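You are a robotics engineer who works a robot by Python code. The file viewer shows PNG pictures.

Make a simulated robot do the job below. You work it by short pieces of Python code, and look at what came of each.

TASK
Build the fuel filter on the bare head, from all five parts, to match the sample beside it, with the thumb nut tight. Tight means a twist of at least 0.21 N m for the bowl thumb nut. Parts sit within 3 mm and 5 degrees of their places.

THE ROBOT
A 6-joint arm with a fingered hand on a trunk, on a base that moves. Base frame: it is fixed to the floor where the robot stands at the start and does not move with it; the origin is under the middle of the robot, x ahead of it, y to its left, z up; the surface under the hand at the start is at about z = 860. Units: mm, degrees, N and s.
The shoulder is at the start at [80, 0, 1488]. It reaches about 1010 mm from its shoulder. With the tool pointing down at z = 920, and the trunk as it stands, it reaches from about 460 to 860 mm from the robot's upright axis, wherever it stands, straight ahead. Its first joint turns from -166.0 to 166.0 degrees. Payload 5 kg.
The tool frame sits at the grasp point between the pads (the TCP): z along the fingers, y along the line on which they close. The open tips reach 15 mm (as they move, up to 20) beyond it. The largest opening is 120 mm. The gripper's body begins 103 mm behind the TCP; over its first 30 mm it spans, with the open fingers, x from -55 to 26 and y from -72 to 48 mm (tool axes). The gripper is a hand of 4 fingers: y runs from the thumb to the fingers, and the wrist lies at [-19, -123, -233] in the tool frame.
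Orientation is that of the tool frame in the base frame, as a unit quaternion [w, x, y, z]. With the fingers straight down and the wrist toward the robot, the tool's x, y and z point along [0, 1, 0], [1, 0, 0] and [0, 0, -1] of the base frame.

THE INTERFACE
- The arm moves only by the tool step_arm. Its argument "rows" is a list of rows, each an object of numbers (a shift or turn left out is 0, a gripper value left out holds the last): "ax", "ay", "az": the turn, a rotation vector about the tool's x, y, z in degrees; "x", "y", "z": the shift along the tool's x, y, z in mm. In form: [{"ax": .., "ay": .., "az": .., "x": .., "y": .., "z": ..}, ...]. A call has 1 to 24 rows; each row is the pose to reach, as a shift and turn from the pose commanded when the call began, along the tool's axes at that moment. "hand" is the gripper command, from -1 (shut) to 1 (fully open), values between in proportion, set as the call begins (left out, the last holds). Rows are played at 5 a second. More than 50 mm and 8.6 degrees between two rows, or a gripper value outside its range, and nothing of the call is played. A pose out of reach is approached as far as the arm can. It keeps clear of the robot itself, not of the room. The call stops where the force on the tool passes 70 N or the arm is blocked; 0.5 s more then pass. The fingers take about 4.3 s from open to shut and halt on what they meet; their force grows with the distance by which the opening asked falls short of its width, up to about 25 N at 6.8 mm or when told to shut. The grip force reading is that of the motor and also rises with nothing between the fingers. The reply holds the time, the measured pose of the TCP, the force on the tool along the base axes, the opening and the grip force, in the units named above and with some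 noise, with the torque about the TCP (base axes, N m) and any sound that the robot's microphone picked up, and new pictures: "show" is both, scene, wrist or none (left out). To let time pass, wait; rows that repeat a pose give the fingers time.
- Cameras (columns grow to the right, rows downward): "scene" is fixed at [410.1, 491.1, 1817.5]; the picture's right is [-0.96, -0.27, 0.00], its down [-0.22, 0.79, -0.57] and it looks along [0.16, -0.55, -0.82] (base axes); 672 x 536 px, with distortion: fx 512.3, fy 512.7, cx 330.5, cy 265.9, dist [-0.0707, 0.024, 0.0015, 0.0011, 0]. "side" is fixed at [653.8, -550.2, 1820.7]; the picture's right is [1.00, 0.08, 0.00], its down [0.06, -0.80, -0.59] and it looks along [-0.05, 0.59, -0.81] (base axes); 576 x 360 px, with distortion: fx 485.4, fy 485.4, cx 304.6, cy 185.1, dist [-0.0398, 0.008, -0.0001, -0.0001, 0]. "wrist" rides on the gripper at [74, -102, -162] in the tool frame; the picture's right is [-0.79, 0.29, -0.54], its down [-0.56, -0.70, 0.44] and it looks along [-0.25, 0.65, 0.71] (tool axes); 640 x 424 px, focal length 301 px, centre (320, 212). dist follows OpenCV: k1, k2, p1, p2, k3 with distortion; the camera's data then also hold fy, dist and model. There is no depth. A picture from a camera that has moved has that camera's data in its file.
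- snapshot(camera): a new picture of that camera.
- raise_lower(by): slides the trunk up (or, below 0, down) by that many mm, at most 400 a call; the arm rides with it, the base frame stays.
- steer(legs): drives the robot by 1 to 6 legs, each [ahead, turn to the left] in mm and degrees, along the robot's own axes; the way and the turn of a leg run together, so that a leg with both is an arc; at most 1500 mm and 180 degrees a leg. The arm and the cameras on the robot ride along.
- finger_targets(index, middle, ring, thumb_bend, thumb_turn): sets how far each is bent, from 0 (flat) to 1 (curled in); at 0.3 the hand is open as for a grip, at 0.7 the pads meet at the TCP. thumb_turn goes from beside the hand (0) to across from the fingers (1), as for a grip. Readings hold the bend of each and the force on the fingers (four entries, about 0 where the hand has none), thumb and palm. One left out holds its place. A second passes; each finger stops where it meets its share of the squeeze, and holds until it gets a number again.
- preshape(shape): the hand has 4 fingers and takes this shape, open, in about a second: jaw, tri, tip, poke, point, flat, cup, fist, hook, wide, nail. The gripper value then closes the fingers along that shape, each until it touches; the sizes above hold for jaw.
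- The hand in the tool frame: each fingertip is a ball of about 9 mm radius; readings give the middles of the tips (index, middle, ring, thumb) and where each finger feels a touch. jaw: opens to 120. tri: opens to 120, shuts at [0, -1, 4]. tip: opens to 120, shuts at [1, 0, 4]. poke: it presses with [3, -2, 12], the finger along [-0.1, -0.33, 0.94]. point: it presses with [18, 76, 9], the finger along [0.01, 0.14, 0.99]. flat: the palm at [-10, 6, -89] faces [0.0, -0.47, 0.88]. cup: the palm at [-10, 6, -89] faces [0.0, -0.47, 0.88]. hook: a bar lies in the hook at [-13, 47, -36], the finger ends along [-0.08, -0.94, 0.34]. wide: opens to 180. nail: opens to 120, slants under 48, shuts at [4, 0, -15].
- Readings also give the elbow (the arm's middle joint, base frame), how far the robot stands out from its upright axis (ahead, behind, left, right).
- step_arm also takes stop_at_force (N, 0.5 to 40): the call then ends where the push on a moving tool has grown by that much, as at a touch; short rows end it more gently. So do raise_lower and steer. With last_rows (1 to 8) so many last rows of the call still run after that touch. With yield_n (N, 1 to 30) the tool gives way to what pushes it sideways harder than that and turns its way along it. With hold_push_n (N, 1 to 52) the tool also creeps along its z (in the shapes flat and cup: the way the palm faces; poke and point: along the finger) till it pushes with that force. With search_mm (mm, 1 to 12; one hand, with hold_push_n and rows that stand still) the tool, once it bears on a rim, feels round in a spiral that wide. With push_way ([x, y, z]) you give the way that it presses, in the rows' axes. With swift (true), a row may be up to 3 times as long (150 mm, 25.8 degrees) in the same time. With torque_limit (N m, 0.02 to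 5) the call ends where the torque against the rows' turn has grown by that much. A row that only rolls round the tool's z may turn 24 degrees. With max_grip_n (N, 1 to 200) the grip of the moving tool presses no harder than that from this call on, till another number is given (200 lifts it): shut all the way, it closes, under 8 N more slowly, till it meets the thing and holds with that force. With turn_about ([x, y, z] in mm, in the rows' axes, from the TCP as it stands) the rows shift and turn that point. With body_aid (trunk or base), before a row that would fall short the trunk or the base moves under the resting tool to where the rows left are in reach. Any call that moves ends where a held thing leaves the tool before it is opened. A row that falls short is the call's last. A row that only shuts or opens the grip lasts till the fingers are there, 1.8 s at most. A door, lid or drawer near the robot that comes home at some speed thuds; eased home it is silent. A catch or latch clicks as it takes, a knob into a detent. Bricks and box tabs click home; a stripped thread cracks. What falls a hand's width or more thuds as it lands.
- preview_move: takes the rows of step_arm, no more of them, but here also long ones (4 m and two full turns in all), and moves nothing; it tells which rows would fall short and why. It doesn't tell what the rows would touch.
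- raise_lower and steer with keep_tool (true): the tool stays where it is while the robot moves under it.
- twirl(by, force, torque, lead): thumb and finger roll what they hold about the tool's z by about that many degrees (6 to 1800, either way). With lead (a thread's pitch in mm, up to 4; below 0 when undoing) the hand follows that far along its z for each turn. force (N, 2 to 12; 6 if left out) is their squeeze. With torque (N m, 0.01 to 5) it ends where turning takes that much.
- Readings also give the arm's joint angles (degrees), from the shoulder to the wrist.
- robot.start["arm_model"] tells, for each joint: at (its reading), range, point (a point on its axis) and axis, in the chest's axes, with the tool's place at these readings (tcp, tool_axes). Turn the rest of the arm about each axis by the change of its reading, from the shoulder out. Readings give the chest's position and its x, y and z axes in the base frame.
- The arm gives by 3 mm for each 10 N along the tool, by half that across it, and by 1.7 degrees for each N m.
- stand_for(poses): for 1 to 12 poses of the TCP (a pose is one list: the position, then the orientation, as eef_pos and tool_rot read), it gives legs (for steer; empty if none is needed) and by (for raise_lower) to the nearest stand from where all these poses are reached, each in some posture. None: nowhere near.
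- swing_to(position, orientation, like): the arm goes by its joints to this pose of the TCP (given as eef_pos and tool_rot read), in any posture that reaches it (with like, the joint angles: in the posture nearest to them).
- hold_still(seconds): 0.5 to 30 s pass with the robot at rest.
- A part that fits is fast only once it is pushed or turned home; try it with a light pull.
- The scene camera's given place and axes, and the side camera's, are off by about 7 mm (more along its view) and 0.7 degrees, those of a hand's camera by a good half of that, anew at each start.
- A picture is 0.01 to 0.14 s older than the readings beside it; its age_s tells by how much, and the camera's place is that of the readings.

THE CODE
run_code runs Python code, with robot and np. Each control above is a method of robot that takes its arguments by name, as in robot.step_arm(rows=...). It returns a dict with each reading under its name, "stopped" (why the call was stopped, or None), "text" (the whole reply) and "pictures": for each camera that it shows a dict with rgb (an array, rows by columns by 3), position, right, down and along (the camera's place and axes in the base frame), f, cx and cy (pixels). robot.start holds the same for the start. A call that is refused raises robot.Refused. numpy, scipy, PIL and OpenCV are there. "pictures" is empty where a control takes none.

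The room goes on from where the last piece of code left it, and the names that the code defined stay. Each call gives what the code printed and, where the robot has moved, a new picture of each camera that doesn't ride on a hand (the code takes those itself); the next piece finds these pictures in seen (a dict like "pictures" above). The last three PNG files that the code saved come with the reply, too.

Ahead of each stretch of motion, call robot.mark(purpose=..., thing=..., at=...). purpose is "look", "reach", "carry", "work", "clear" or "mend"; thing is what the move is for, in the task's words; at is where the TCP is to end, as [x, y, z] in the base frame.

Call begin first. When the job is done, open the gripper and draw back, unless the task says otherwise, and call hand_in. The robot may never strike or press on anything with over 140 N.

Request:
begin()

```text
The code runs in /workdir/runs/start0.
time_s: 0.0
eef_pos: [624.8, -431.6, 1163.2]
tool_rot: [0.0, 0.707, 0.707, -0.001]
force: [-0.4, -0.4, 0.0]
torque: [0.01, 0.01, 0.0]
grip_width: 119.7
gripper_force: 0.0
shape: jaw
bend: [0.3, 0.3, 0.3, 0.3, 0.97]
finger forces: [0.1, 0.0, 0.0, 0.0, 0.1, 0.1]
fingertips: [[8.6, 68.0, 3.7], [-14.0, 69.1, 5.2], [-36.6, 68.8, -0.3], [-0.4, -68.9, 2.5]]
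joint angles: [46.9, 45.6, 0.0, 79.8, 26.3, -97.3, -36.8]
elbow: [298.7, -234.5, 1229.0]
trunk travel left (down, up): [-767.0, 73.0]
robot x, y, heading: [0.4, 1.7, -0.2]
stands out: [717.0, 296.0, 338.0, 505.0]
chest position: [-0.6, -1.2, 1487.6]
chest axes: [[1.0, 0.0, -0.0001], [0.0, 1.0, 0.0002], [0.0001, -0.0002, 1.0]]
at 0 s; pictures: scene, side
```

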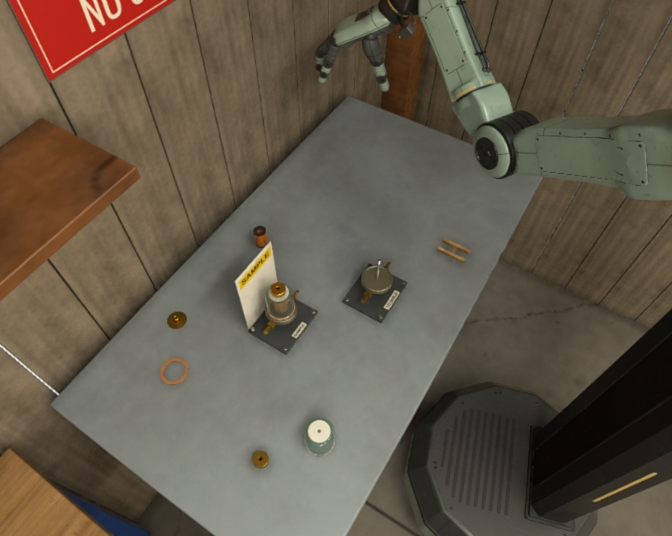

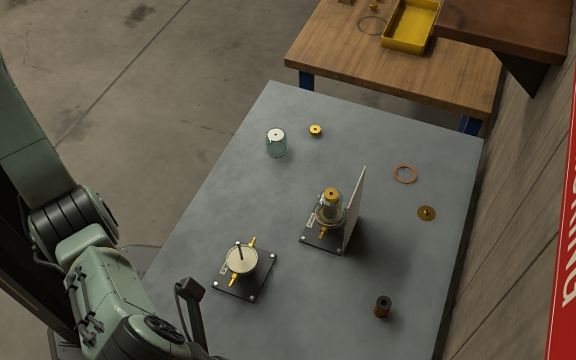

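```python
import numpy as np, cv2
from PIL import Image
print(robot.start.keys())
for k,v in robot.start.items():
    if k!='pictures': print(k, v)
for n,p in robot.start['pictures'].items():
    print(n,{k:(v if k!='rgb' else v.shape) for k,v in p.items()})
def crop(p,box,s,name):
    im=Image.fromarray(p['rgb'] if isinstance(p,dict) else p).crop(box)
    im=im.resize((int(im.width*s),int(im.height*s)),Image.LANCZOS); im.save(name)
P=robot.start['pictures']
crop(P['scene'],(140,200,490,490),3.5,'a.png')
crop(P['side'],(190,100,470,340),4.5,'b.png')
w=robot.snapshot(camera='wrist')
print(w.keys())
```

```text
dict_keys(['stopped', 'text', 'time_s', 'eef_pos', 'tool_rot', 'force', 'torque', 'grip_width', 'gripper_force', 'shape', 'bend', 'finger forces', 'fingertips', 'joint angles', 'elbow', 'trunk travel left (down, up)', 'robot x, y, heading', 'stands out', 'chest position', 'chest axes', 'pictures', 'arm_model'])
stopped None
text time_s: 0.0
eef_pos: [624.8, -431.6, 1163.2]
tool_rot: [0.0, 0.707, 0.707, -0.001]
force: [-0.4, -0.4, 0.0]
torque: [0.01, 0.01, 0.0]
grip_width: 119.7
gripper_force: 0.0
shape: jaw
bend: [0.3, 0.3, 0.3, 0.3, 0.97]
finger forces: [0.1, 0.0, 0.0, 0.0, 0.1, 0.1]
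fingertips: [[8.6, 68.0, 3.7], [-14.0, 69.1, 5.2], [-36.6, 68.8, -0.3], [-0.4, -68.9, 2.5]]
joint angles: [46.9, 45.6, 0.0, 79.8, 26.3, -97.3, -36.8]
elbow: [298.7, -234.5, 1229.0]
trunk travel left (down, up): [-767.0, 73.0]
robot x, y, heading: [0.4, 1.7, -0.2]
stands out: [717.0, 296.0, 338.0, 505.0]
chest position: [-0.6, -1.2, 1487.6]
chest axes: [[1.0, 0.0, -0.0001], [0.0, 1.0, 0.0002], [0.0001, -0.0002, 1.0]]
time_s 0.0
eef_pos [624.8, -431.6, 1163.2]
tool_rot [0.0, 0.707, 0.707, -0.001]
force [-0.4, -0.4, 0.0]
torque [0.01, 0.01, 0.0]
grip_width 119.7
gripper_force 0.0
shape jaw
bend [0.3, 0.3, 0.3, 0.3, 0.97]
finger forces [0.1, 0.0, 0.0, 0.0, 0.1, 0.1]
fingertips [[8.6, 68.0, 3.7], [-14.0, 69.1, 5.2], [-36.6, 68.8, -0.3], [-0.4, -68.9, 2.5]]
joint angles [46.9, 45.6, 0.0, 79.8, 26.3, -97.3, -36.8]
elbow [298.7, -234.5, 1229.0]
trunk travel left (down, up) [-767.0, 73.0]
robot x, y, heading [0.4, 1.7, -0.2]
stands out [717.0, 296.0, 338.0, 505.0]
chest position [-0.6, -1.2, 1487.6]
chest axes [[1.0, 0.0, -0.0001], [0.0, 1.0, 0.0002], [0.0001, -0.0002, 1.0]]
arm_model {'at': [46.86, 45.63, 0.0, 79.81, 26.28, -97.35, -36.83], 'range': [[-164.0, 164.0], [-66.0, 124.0], [0.0, 0.0], [2.0, 147.0], [-164.0, 164.0], [-115.0, 115.0], [-172.0, 172.0]], 'point': [[79.9, 0.3, 105.1], [79.9, 0.2, 0.1], [139.6, -63.5, -85.3], [297.4, -231.9, -256.9], [373.3, -312.9, -225.4], [502.0, -450.3, -91.3], [544.2, -450.3, -147.2]], 'axis': [[0.0001, -0.0002, -1.0], [-0.7297, -0.6837, 0.0], [0.0, 0.0, 0.0], [-0.7297, -0.6837, 0.0], [0.557, -0.5944, 0.58], [-0.4788, -0.8005, -0.3606], [0.6018, -0.0002, -0.7986]], 'slides': [False, False, False, False, False, False, False], 'tcp': [625.0, -430.9, -324.3], 'tool_axes': [[0.0, 1.0, -0.0002], [1.0, 0.0, 0.0], [0.0, -0.0002, -1.0]]}
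scene {'position': array([ 410.1,  491.1, 1817.5]), 'right': array([-0.9622, -0.2725,  0.    ]), 'down': array([-0.2237,  0.7898, -0.5712]), 'along': array([ 0.1557, -0.5496, -0.8208]), 'f': 512.3, 'cx': 330.5, 'cy': 265.9, 'fy': 512.7, 'dist': array([-0.0707,  0.024 ,  0.0015,  0.0011,  0.    ]), 'model': 'radial', 'age_s': 0.082, 'rgb': (536, 672, 3)}
wrist {'position': array([ 523.4, -356.5, 1325.5]), 'right': array([ 0.2866, -0.7894,  0.543 ]), 'down': array([-0.7007, -0.5592, -0.4432]), 'along': array([ 0.6534, -0.2534, -0.7133]), 'f': 301.4, 'cx': 320.0, 'cy': 212.0, 'age_s': 0.037, 'rgb': (424, 640, 3)}
side {'position': array([ 653.8, -550.2, 1820.7]), 'right': array([0.9968, 0.0803, 0.    ]), 'down': array([ 0.0648, -0.8047, -0.5902]), 'along': array([-0.0474,  0.5883, -0.8073]), 'f': 485.4, 'cx': 304.6, 'cy': 185.1, 'fy': 485.4, 'dist': array([-0.0398,  0.008 , -0.0001, -0.0001,  0.    ]), 'model': 'radial', 'age_s': 0.046, 'rgb': (360, 576, 3)}
dict_keys(['stopped', 'text', 'taken', 'pictures'])
at 0 s; pictures: a.png, b.png
```

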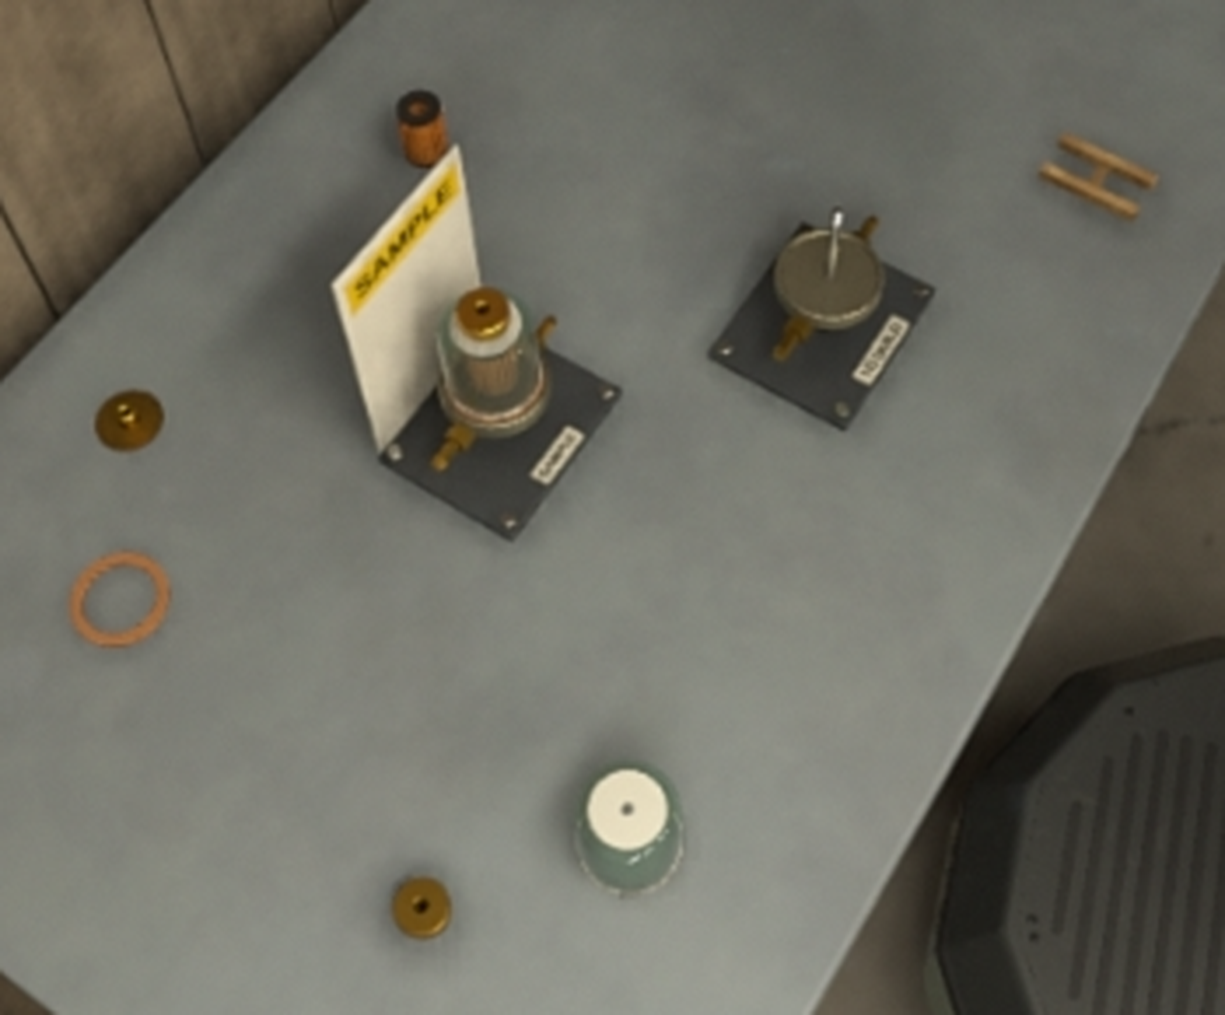

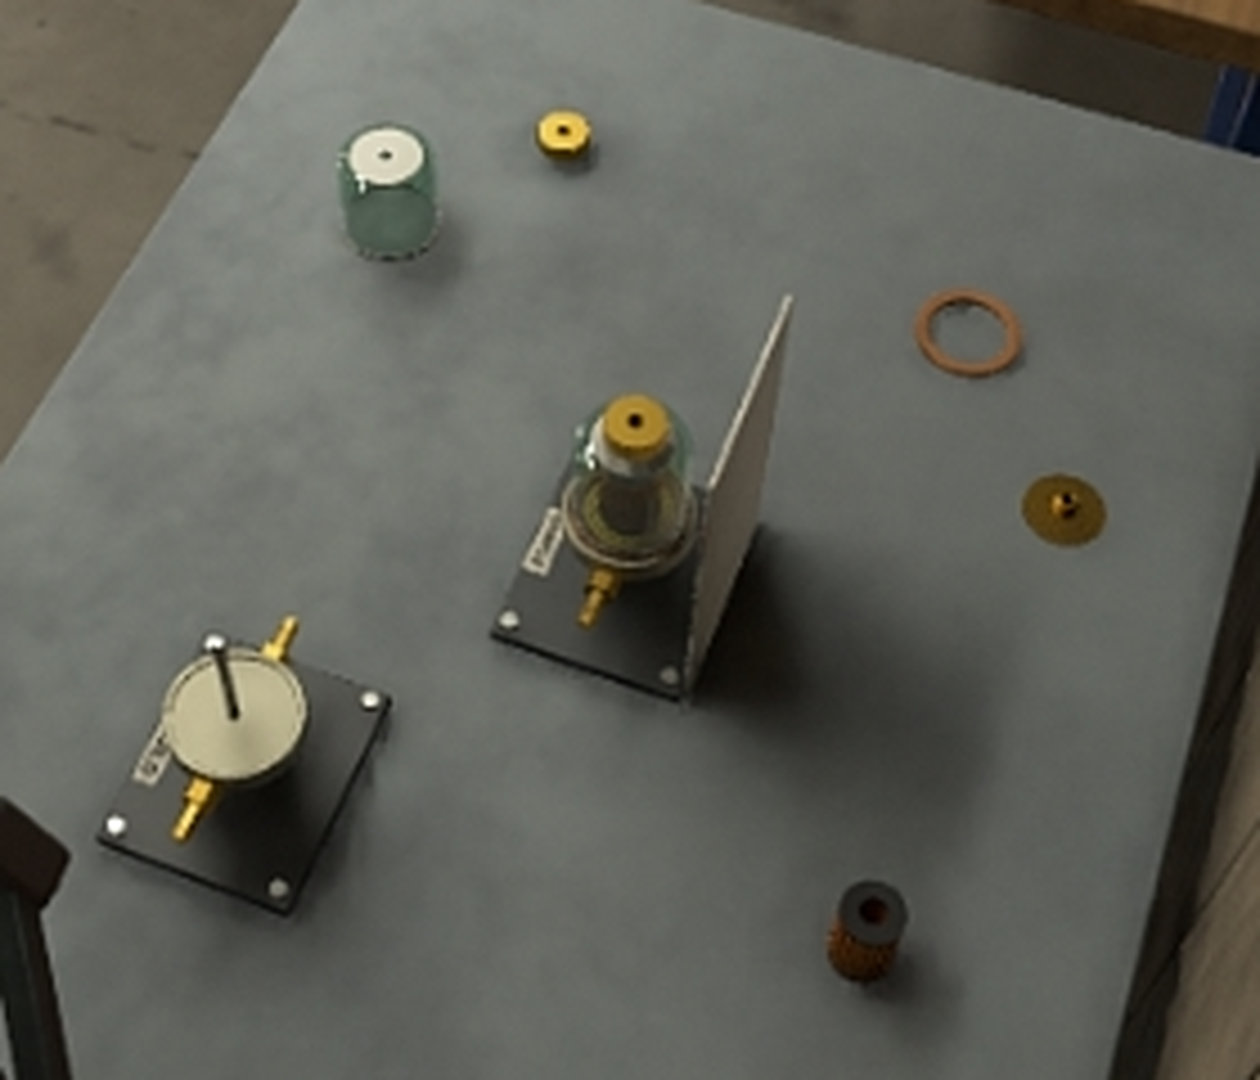

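```python
def snap(cam,n=8):
    ims=[]
    for i in range(n):
        p=robot.snapshot(camera=cam)['pictures'][cam]
        ims.append(p['rgb'].astype(np.float32))
    p=dict(p); p['avg']=np.mean(ims,0); p['rgb']=np.clip(p['avg']+.5,0,255).astype(np.uint8); p['sd']=np.std(ims,0).mean()
    return p
S0=snap('scene',16); D0=snap('side',16); W0=snap('wrist',8)
print(S0['sd'],D0['sd'],W0['sd'])
def crop(p,box,s,name=None,g=1.0):
    a=p['rgb'] if isinstance(p,dict) else p
    if g!=1.0:
        a=p['avg'] if isinstance(p,dict) and 'avg' in p else a
        a=(255*(np.clip(a,0,255)/255.)**g).astype(np.uint8)
    im=Image.fromarray(a).crop(box)
    im=im.resize((int(im.width*s),int(im.height*s)),Image.BICUBIC)
    if name: im.save(name)
    return im
crop(S0,(240,265,330,360),11,'a.png',.8)
crop(D0,(290,170,380,260),11,'b.png',.7)
crop(W0,(0,0,640,424),2,'c.png')
print(robot.snapshot(camera='wrist')['text'])
```

```text
0.742385 0.7287702 2.6650712
taken
at 0 s; pictures: a.png, b.png, c.png
```

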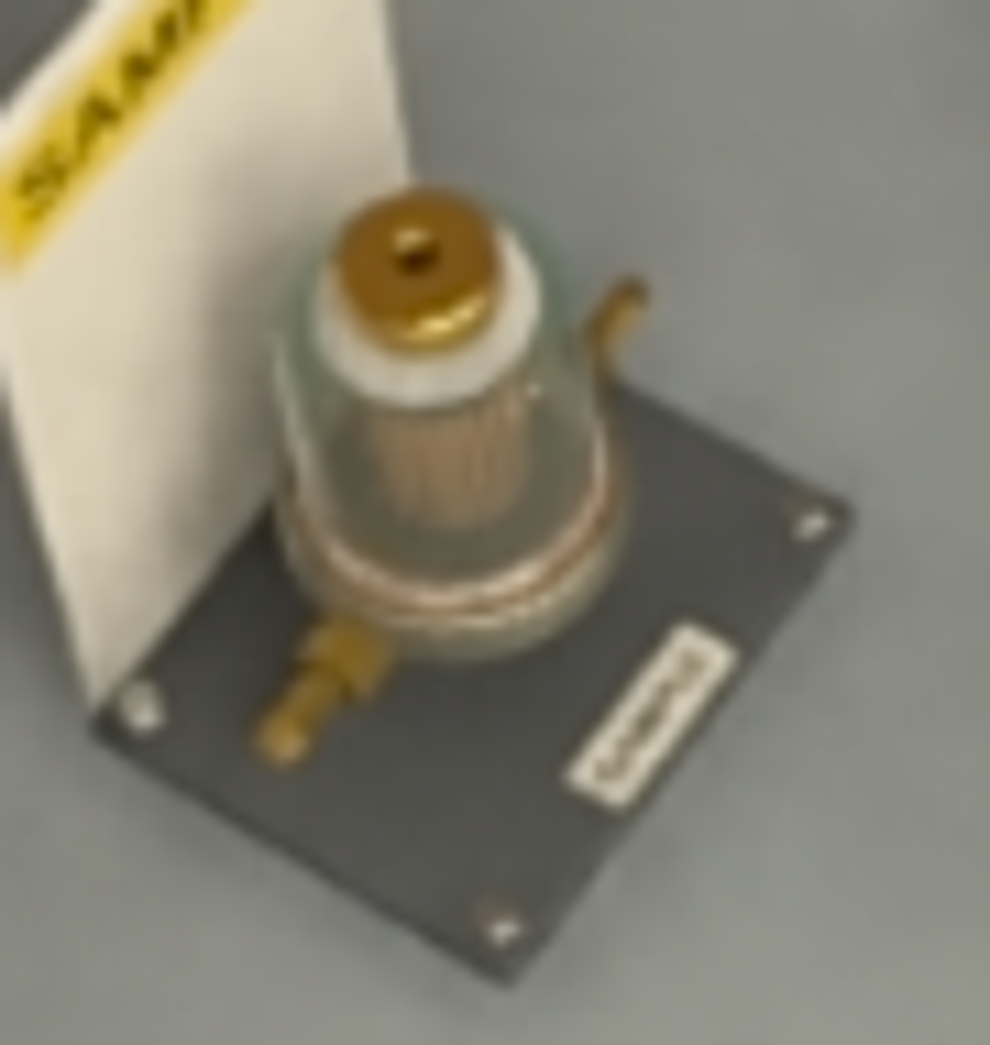

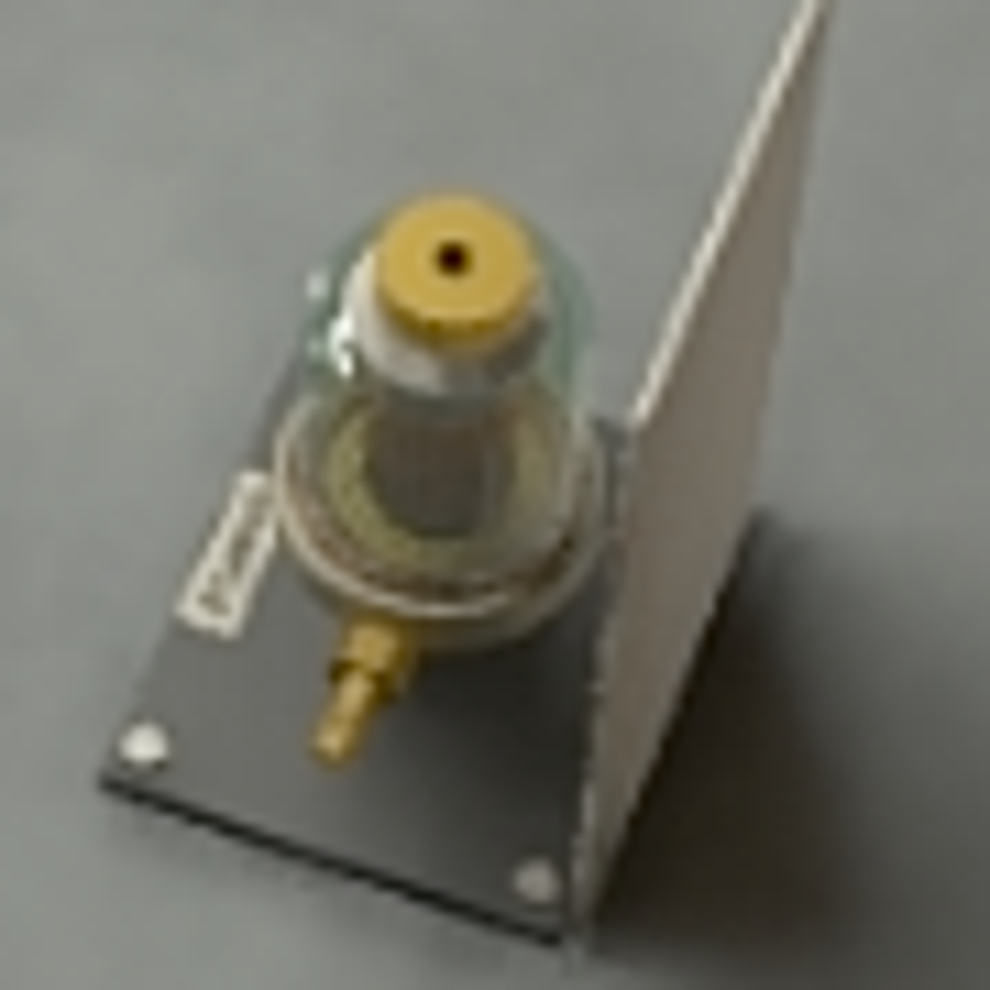

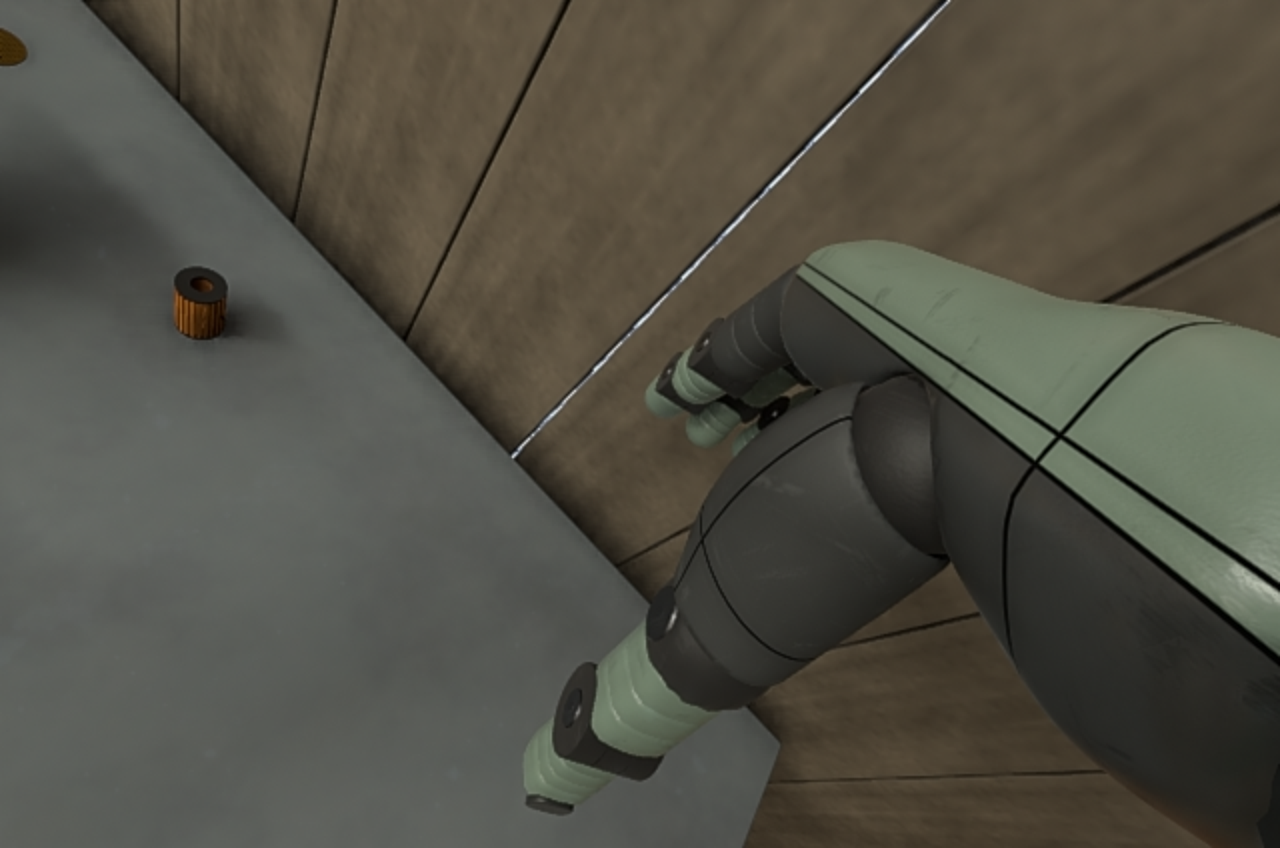

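```python
def tile(items,s,half,name,g=.8,cols=3):
    ims=[]
    for p,(u,v) in items:
        im=crop(p,(u-half,v-half,u+half,v+half),s,None,g); ims.append(im)
    w=ims[0].width; rows=(len(ims)+cols-1)//cols
    out=Image.new('RGB',(w*cols,w*rows))
    for i,im in enumerate(ims): out.paste(im,((i%cols)*w,(i//cols)*w))
    out.save(name)
tile([(S0,(175,371)),(S0,(177,320)),(S0,(261,236)),(S0,(319,436)),(S0,(260,459)),(S0,(377,277))],10,24,'a.png')
tile([(D0,(405,174)),(D0,(426,213)),(D0,(383,307)),(D0,(276,142)),(D0,(315,130)),(D0,(242,259))],10,24,'b.png')
crop(W0,(70,120,130,180),14,'c.png',.7)
```

```text
at 0 s; pictures: a.png, b.png, c.png
```

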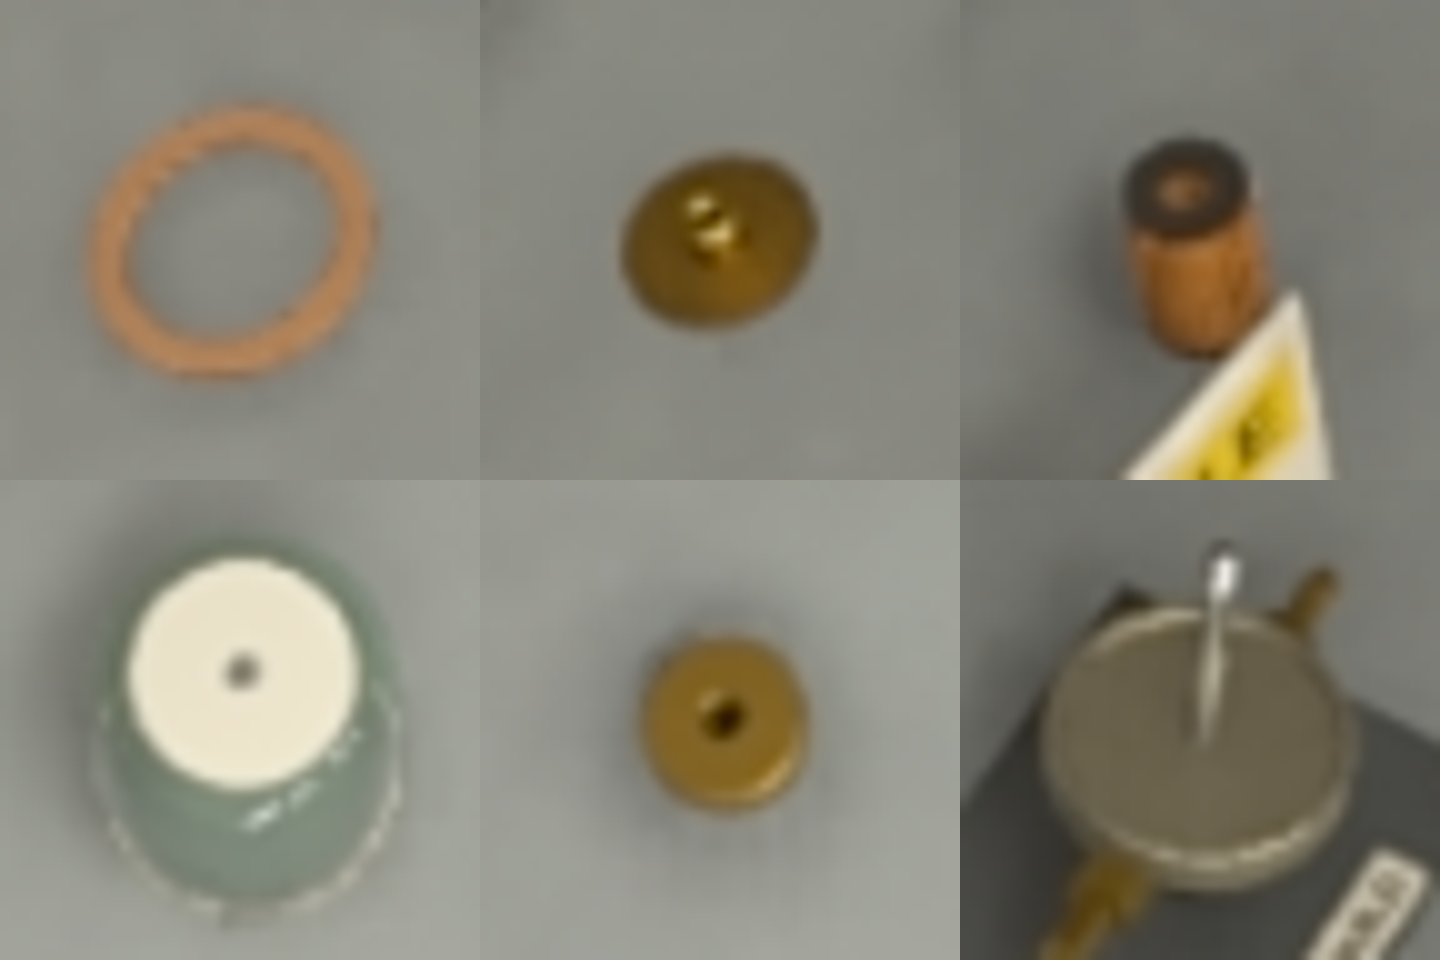

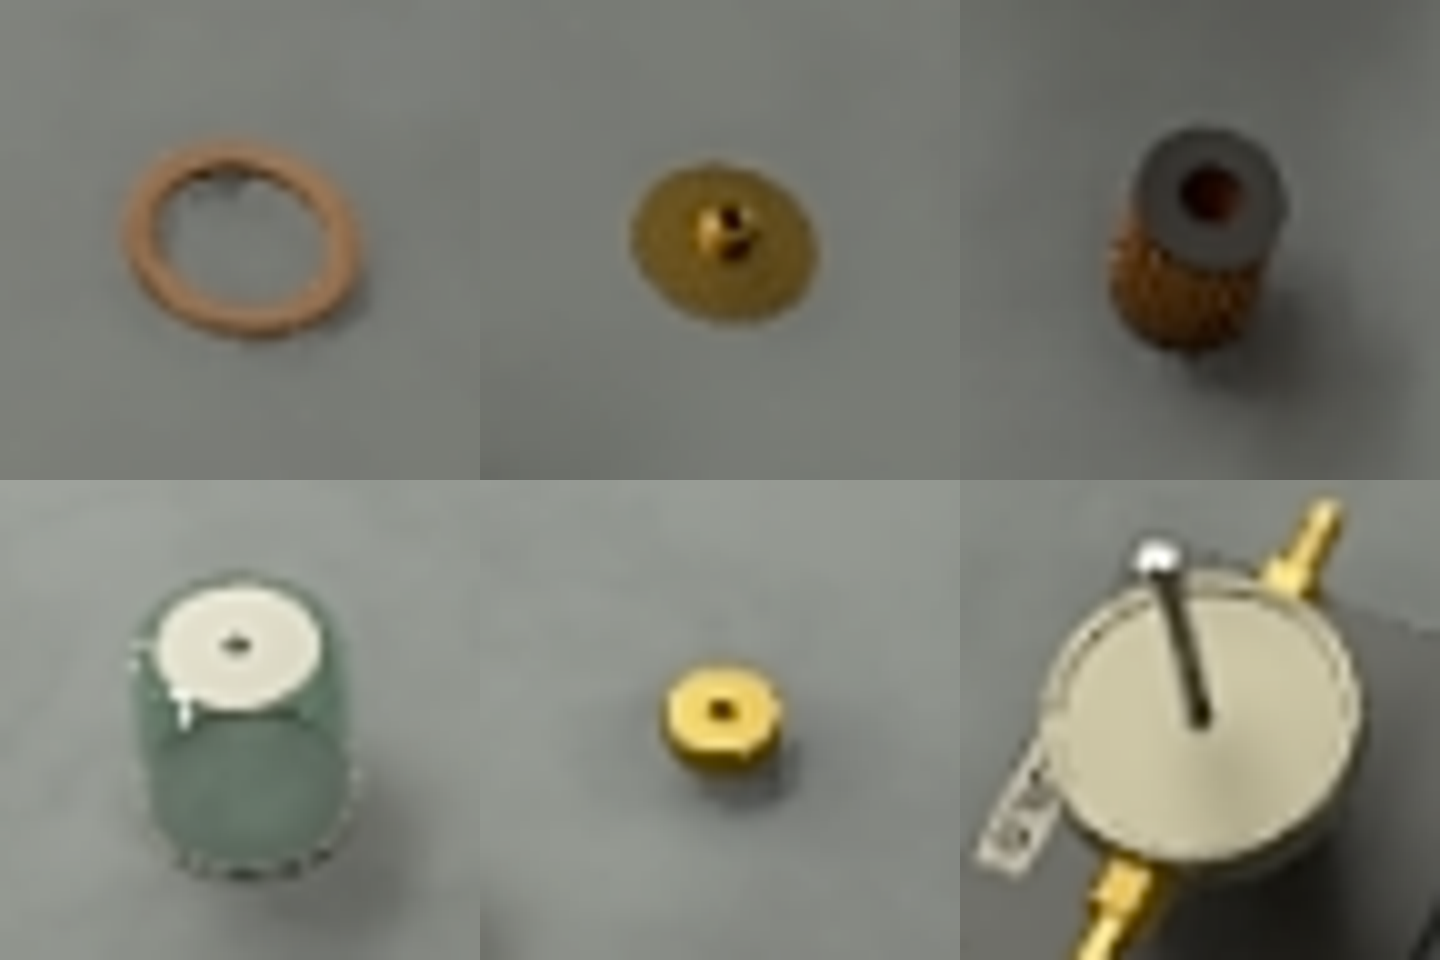

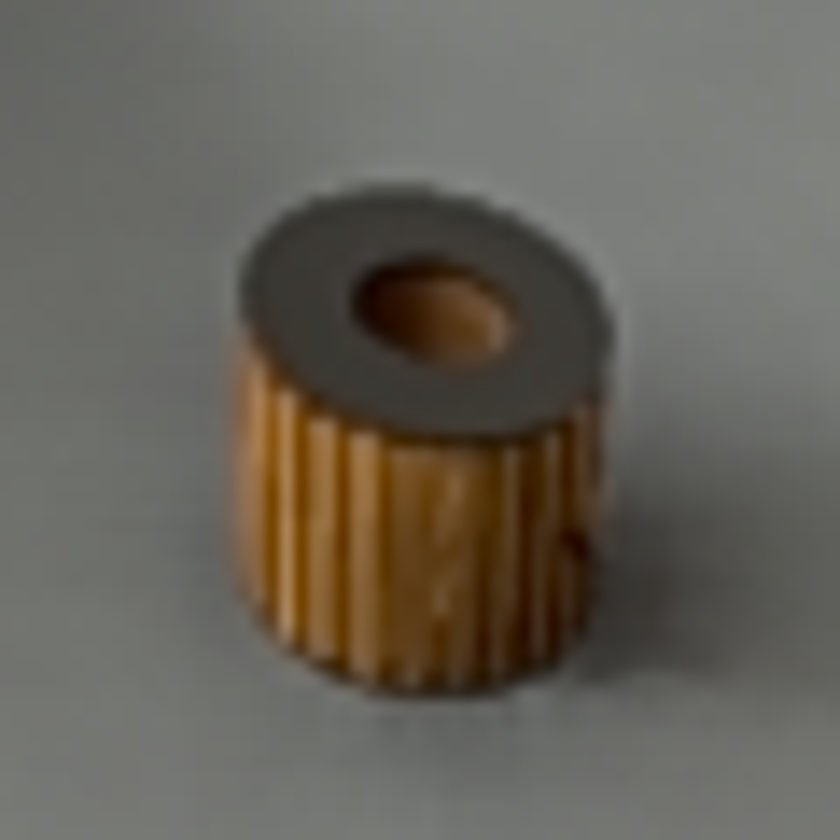

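```python
from scipy.spatial.transform import Rotation as Rot
from scipy.optimize import least_squares
np.set_printoptions(precision=2,suppress=True,linewidth=160)
def camR(p):
    M=np.array([p['right'],p['down'],p['along']],float); U,_,Vt=np.linalg.svd(M); return U@Vt
def proj(p,X):
    X=np.atleast_2d(X).astype(float); c=(X-p['position'])@camR(p).T
    x=c[:,0]/c[:,2]; y=c[:,1]/c[:,2]
    if 'dist' in p:
        k1,k2,p1,p2,k3=p['dist']; r2=x*x+y*y; f=1+k1*r2+k2*r2**2+k3*r2**3
        x,y=x*f+2*p1*x*y+p2*(r2+2*x*x), y*f+p1*(r2+2*y*y)+2*p2*x*y
    return np.stack([p['cx']+p['f']*x,p['cy']+p.get('fy',p['f'])*y],1)
def ray(p,uv):
    K=np.array([[p['f'],0,p['cx']],[0,p.get('fy',p['f']),p['cy']],[0,0,1.]])
    d=np.array(p.get('dist',np.zeros(5)),float)
    xy=cv2.undistortPoints(np.array(uv,float).reshape(1,1,2),K,d).ravel()
    v=camR(p).T@np.array([xy[0],xy[1],1]); return np.array(p['position'],float),v/np.linalg.norm(v)
def onz(p,uv,z):
    o,v=ray(p,uv); return o+v*(z-o[2])/v[2]
def tri(obs):
    A=np.zeros((3,3)); b=np.zeros(3); rs=[ray(p,uv) for p,uv in obs]
    for o,v in rs:
        M=np.eye(3)-np.outer(v,v); A+=M; b+=M@o
    X=np.linalg.solve(A,b)
    return X,[ (np.eye(3)-np.outer(v,v))@(o-X) for o,v in rs]
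def T(c,x,y): return (c[0]-24+(x%480)/10,c[1]-24+(y%480)/10)
pts={'gasket':(T((175,371),233,242),T((405,174),242,238)),
'screen':(T((177,320),720,242),T((426,213),725,245)),
'hubtop':(T((177,320),709,214),T((426,213),731,218)),
'eltop':(T((261,236),1187,189),T((383,307),1211,196)),
'bowltop':(T((319,436),242,672),T((276,142),237,645)),
'nuttop':(T((260,459),723,718),T((315,130),722,710)),
'studtop':(T((377,277),1222,556),T((242,259),1158,555)),
'studbase':(T((377,277),1204,738),T((242,259),1201,720)),
'samplenut':((240+416/11,265+256/11),(290+453/11,170+258/11)),
}
for k,(a,b) in pts.items():
    X,r=tri([(S0,a),(D0,b)]); print(k,X,r[0])
print(tri([(S0,pts['eltop'][0]),(D0,pts['eltop'][1]),(W0,(70+430/14,120+312/14))]))
def circ(p,uvs,z):
    Q=np.array([onz(p,uv,z) for uv in uvs])[:,:2]
    r=least_squares(lambda a:np.linalg.norm(Q-a[:2],axis=1)-a[2],[*Q.mean(0),20]); return r.x
```

```text
gasket [830.51 188.56 873.82] [-11.08  -2.33  -4.04]
screen [876.83  79.36 869.03] [-10.43  -2.2   -4.04]
hubtop [876.02  79.05 880.97] [-10.19  -2.16  -3.99]
eltop [ 771.75 -164.44  911.38] [-8.22 -1.79 -1.91]
bowltop [510.45 240.65 934.65] [-8.51 -1.85 -0.36]
nuttop [602.29 304.12 892.56] [-10.    -2.14  -1.53]
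studtop [482.07 -97.09 994.4 ] [-4.85 -1.09  0.38]
studbase [482.25 -98.24 927.6 ] [-6.19 -1.37  0.45]
samplenut [ 653.9    24.41 1005.35] [-8.18 -1.78 -1.34]
(array([ 773.13, -166.77,  909.41]), [array([-8.62, -1.27, -2.44]), array([6.97, 4.53, 2.91]), array([ 1.65, -3.27, -0.47])])
at 0 s; pictures: none, as the robot has not moved
```

```python
from PIL import ImageDraw
def gridcrop(p,box,s,name=None,g=.8,step=10,pts=None,curves=None):
    im=crop(p,box,s,None,g).convert('RGB'); d=ImageDraw.Draw(im)
    for u in range((box[0]//step+1)*step,box[2],step):
        d.line([((u-box[0])*s,0),((u-box[0])*s,8)],fill=(255,255,0)); d.text(((u-box[0])*s+2,8),str(u),fill=(255,255,0))
    for v in range((box[1]//step+1)*step,box[3],step):
        d.line([(0,(v-box[1])*s),(8,(v-box[1])*s)],fill=(255,255,0)); d.text((10,(v-box[1])*s-5),str(v),fill=(255,255,0))
    if pts is not None:
        for u,v in pts:
            x,y=(u-box[0])*s,(v-box[1])*s; d.line([(x-5,y),(x+5,y)],fill=(255,0,0)); d.line([(x,y-5),(x,y+5)],fill=(255,0,0))
    if curves is not None:
        for i,c in enumerate(curves):
            col=[(255,0,0),(0,255,255),(255,0,255),(0,255,0),(0,0,255),(255,255,0)][i%6]
            for u,v in c:
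                x,y=(u-box[0])*s,(v-box[1])*s; d.ellipse([x-1,y-1,x+1,y+1],fill=col)
    if name: im.save(name)
    return im
def qR(q): return Rot.from_quat([q[1],q[2],q[3],q[0]]).as_matrix()
def tips(r): return np.array(r['eef_pos'])+np.array(r['fingertips'])@qR(r['tool_rot']).T
def sph(p,c,rad,n=30):
    v=c-p['position']; v=v/np.linalg.norm(v); a=np.cross(v,[0,0,1.]); a/=np.linalg.norm(a); b=np.cross(v,a)
    t=np.linspace(0,2*np.pi,n,endpoint=False)
    return proj(p,c+rad*(np.outer(np.cos(t),a)+np.outer(np.sin(t),b)))
def ring(c,rad,n=48):
    t=np.linspace(0,2*np.pi,n,endpoint=False); return np.array(c,float)+rad*np.stack([np.cos(t),np.sin(t),0*t],1)
gridcrop(S0,(225,235,415,360),8,'a.png')
gridcrop(D0,(205,155,375,310),8,'b.png')
tp=tips(robot.start)
i1=gridcrop(S0,(305,20,405,100),7,None,curves=[sph(S0,t,9) for t in tp])
i2=gridcrop(W0,(240,160,420,420),4,None,curves=[sph(W0,t,9) for t in tp])
o=Image.new('RGB',(1420,1040)); o.paste(i1,(0,0)); o.paste(i2,(700,0)); o.save('c.png')
```

```text
at 0 s; pictures: a.png, b.png, c.png
```

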